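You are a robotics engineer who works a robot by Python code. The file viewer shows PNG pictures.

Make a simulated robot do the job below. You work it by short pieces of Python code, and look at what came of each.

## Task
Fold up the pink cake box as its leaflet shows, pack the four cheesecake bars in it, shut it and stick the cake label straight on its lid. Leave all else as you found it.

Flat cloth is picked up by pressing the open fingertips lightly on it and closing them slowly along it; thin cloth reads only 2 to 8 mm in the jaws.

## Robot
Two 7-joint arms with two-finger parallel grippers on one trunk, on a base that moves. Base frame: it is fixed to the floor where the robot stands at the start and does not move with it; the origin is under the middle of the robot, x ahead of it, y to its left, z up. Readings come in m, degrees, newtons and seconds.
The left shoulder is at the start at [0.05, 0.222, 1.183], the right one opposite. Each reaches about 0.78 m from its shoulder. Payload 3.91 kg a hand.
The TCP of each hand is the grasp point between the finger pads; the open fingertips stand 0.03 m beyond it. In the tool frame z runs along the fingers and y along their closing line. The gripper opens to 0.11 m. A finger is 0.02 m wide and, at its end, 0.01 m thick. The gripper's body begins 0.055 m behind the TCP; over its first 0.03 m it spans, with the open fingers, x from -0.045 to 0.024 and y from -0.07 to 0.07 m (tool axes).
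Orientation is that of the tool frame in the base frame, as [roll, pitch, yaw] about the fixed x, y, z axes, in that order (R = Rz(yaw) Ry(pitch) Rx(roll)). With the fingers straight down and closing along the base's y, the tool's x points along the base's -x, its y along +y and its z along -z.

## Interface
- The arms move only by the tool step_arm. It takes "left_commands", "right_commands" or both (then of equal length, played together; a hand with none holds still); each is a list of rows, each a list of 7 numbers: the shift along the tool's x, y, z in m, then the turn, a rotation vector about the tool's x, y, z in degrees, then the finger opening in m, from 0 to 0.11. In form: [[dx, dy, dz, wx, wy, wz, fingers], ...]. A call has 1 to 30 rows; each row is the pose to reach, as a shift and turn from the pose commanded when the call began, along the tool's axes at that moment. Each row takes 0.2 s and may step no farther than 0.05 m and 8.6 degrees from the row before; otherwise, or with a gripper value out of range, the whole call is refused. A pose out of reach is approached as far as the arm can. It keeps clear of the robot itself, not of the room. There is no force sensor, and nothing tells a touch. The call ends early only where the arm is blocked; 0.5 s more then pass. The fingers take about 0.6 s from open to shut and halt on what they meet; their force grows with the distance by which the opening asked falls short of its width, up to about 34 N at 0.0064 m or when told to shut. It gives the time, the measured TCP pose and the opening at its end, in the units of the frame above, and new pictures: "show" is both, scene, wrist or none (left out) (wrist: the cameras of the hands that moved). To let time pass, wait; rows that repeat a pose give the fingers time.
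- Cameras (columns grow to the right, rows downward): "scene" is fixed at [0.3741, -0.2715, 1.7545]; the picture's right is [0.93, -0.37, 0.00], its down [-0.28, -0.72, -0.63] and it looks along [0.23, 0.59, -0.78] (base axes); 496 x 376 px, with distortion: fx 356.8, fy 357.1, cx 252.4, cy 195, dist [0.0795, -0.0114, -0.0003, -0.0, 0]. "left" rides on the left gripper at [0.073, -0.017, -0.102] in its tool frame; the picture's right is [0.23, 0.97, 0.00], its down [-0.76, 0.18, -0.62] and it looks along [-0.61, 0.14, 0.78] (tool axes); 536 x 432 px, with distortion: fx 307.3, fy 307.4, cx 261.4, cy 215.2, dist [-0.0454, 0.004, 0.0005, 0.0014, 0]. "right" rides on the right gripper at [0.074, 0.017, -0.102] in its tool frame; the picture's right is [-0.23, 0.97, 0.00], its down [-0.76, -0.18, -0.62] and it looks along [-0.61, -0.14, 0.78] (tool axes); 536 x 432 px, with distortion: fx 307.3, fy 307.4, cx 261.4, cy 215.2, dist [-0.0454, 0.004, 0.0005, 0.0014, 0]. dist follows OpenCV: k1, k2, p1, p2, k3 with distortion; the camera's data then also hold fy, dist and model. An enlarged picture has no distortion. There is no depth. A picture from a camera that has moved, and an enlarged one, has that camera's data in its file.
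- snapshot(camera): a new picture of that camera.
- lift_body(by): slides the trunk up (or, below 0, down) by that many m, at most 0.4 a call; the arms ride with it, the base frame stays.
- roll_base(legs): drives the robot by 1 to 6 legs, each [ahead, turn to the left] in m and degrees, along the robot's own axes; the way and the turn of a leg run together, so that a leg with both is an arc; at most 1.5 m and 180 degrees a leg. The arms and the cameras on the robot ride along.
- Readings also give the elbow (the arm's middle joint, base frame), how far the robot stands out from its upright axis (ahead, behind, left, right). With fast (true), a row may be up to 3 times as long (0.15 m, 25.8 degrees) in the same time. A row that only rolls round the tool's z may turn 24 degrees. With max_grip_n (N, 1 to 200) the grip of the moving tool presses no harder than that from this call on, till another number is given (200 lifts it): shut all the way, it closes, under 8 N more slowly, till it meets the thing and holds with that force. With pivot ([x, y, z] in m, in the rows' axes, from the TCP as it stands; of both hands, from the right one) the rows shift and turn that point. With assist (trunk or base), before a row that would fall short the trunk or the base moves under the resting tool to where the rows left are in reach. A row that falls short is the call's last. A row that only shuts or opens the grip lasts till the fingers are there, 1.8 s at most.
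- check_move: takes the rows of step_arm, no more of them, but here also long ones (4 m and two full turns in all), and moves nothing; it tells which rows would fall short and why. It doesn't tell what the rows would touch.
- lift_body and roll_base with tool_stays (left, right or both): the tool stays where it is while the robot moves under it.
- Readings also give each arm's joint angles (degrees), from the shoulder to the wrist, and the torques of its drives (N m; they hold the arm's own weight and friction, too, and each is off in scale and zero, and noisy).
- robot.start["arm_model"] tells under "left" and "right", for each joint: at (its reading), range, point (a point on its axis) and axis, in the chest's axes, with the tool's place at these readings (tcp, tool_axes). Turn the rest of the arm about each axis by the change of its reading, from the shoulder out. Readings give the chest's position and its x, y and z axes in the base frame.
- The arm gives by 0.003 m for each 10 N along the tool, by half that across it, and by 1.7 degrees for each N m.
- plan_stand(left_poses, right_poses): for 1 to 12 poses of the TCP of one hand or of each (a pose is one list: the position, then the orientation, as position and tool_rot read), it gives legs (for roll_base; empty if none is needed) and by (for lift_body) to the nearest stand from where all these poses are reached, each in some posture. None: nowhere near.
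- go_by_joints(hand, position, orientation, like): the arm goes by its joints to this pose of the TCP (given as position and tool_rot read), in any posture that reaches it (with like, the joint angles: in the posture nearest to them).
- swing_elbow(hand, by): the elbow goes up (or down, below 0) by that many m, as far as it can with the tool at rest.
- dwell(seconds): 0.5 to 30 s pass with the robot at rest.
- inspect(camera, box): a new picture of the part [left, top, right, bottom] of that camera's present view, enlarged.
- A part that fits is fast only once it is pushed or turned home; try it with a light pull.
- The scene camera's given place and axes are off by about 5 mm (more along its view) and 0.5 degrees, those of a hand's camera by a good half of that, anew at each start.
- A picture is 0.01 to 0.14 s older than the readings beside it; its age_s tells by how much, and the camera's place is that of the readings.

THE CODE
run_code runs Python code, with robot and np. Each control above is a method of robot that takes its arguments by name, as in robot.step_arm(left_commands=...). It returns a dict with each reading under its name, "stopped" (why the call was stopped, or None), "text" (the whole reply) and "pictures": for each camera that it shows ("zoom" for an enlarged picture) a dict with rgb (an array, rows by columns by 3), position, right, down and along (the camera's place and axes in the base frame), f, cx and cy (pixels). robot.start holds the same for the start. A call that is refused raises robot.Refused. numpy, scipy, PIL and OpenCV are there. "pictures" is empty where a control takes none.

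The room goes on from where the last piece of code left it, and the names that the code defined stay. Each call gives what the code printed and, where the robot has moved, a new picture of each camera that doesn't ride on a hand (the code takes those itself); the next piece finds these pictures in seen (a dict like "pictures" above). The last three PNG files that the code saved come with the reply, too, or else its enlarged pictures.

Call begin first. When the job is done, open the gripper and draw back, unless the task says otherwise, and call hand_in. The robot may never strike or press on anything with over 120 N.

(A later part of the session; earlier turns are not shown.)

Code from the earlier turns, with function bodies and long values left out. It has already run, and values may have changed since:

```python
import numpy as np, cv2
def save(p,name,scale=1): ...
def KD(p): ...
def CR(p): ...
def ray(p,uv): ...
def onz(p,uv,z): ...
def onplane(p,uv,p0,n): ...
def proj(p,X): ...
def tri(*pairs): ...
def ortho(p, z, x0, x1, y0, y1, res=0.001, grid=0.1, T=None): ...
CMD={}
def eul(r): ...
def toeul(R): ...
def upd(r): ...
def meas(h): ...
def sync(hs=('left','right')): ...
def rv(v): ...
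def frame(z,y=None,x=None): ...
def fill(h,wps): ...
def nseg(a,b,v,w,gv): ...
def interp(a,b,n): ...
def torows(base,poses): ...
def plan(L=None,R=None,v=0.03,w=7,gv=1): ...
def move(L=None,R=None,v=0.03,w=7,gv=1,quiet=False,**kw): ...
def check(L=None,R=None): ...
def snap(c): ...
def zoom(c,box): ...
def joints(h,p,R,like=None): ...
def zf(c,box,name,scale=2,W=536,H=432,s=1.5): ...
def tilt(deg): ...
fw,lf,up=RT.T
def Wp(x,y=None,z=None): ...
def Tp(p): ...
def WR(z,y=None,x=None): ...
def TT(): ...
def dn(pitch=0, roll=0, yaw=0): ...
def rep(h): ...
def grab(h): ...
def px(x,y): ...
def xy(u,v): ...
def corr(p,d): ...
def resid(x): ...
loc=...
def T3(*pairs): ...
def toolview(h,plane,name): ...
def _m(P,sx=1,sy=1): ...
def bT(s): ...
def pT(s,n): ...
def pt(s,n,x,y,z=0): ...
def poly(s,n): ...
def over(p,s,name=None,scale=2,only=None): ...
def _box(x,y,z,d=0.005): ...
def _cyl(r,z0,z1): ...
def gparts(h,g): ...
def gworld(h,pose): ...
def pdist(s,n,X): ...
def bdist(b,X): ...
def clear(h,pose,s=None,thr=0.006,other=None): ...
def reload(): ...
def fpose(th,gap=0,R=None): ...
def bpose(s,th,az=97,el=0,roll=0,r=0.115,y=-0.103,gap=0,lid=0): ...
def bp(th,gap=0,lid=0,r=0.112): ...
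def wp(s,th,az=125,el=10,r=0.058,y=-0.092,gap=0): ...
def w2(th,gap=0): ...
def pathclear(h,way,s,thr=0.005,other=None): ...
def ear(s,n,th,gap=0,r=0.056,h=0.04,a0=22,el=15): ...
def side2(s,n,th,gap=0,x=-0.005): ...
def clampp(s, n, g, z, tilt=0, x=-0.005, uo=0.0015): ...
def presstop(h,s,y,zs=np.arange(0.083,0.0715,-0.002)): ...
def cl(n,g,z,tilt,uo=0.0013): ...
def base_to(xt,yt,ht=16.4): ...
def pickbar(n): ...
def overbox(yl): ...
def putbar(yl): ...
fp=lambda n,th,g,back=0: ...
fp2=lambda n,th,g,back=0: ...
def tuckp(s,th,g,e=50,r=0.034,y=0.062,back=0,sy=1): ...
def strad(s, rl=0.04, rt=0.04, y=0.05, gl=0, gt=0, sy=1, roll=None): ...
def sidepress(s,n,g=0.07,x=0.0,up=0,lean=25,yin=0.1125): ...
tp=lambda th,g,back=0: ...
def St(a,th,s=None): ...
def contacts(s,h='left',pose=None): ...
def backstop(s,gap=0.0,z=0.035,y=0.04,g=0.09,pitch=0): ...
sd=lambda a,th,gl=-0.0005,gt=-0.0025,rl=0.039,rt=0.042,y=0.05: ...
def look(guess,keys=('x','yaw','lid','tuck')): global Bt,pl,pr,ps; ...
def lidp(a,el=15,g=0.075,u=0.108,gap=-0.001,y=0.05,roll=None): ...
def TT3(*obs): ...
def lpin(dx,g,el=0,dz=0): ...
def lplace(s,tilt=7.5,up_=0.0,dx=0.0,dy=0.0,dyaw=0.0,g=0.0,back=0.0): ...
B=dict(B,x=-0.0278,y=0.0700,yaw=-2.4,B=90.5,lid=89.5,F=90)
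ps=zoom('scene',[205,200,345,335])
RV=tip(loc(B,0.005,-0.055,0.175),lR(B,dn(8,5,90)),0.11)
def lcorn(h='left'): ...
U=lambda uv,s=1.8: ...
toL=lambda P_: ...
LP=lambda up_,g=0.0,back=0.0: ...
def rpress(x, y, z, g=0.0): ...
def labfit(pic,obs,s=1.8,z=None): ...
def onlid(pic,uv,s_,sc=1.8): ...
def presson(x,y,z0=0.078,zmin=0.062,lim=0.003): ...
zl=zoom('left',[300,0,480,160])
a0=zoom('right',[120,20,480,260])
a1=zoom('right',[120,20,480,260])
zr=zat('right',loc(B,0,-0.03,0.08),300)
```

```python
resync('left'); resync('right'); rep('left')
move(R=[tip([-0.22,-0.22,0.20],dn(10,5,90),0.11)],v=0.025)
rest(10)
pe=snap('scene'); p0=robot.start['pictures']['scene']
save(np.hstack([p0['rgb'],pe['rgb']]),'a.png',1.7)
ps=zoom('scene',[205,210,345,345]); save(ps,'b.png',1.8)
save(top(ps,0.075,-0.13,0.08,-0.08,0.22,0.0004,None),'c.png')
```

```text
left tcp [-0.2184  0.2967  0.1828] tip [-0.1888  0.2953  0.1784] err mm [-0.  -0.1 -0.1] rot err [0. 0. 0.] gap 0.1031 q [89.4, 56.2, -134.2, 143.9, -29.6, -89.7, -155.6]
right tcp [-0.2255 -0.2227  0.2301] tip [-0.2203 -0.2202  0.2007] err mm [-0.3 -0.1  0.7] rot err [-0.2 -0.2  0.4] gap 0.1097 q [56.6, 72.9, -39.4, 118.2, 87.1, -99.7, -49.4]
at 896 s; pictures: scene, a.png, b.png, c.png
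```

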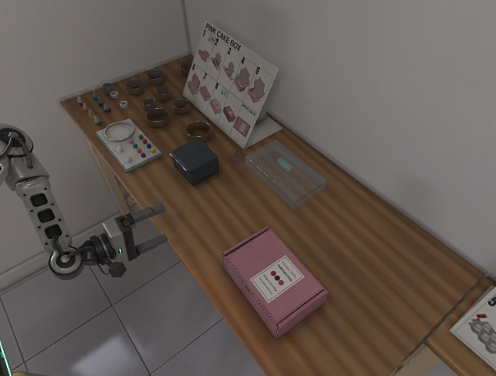

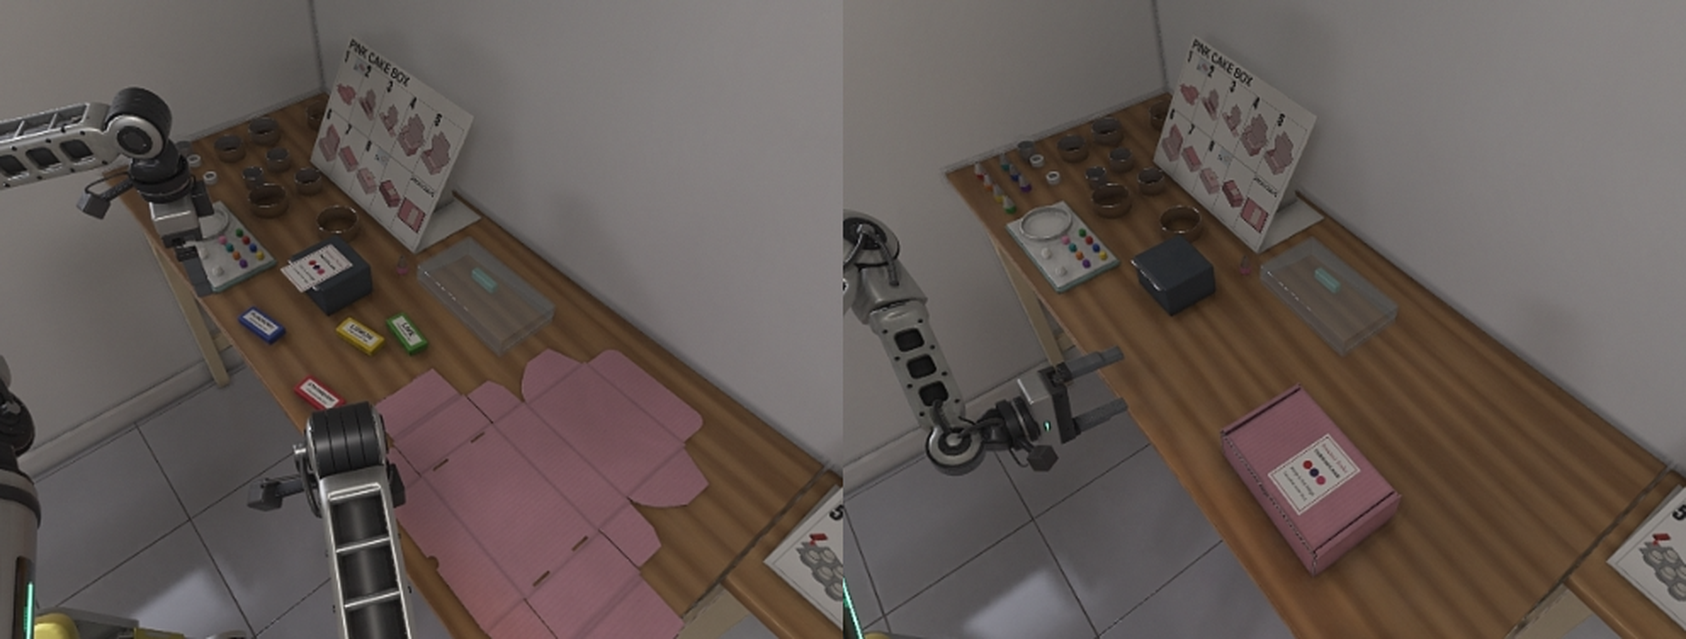

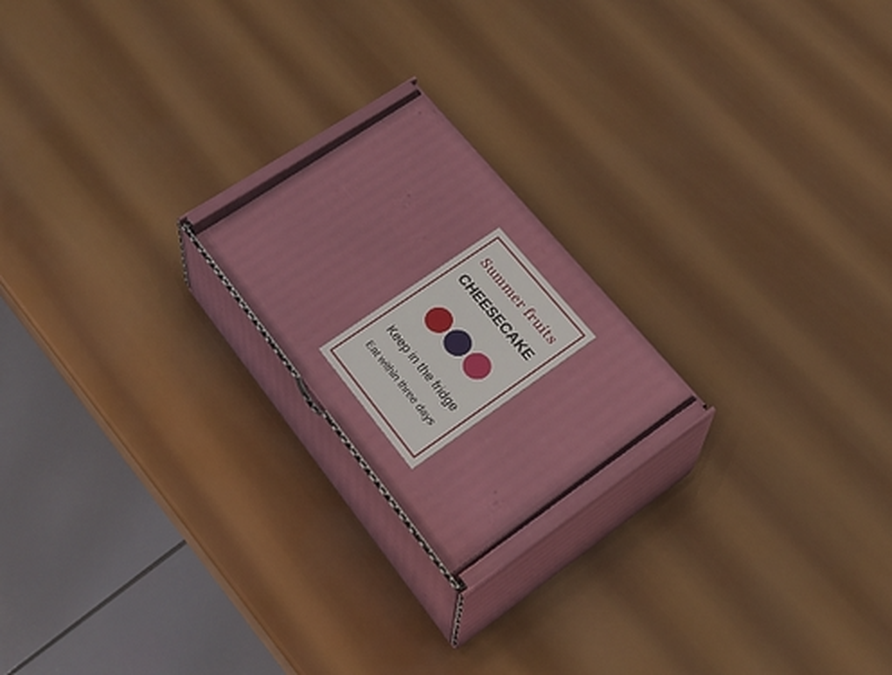

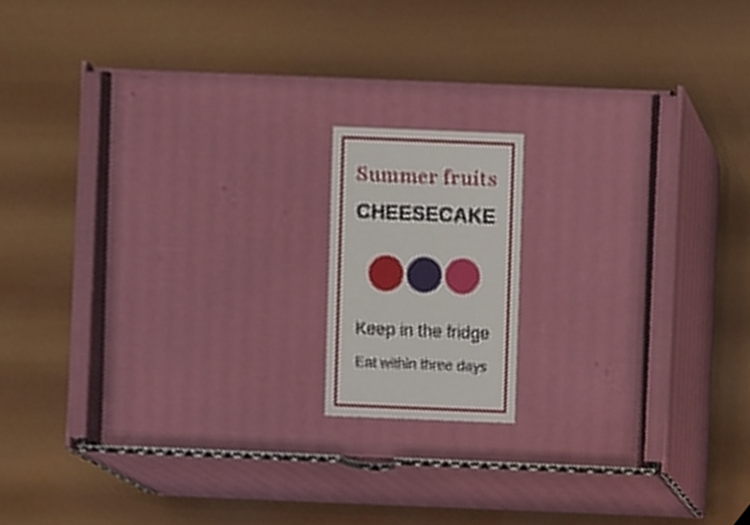

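Request:
hand_in()

```text
Handed in.
```

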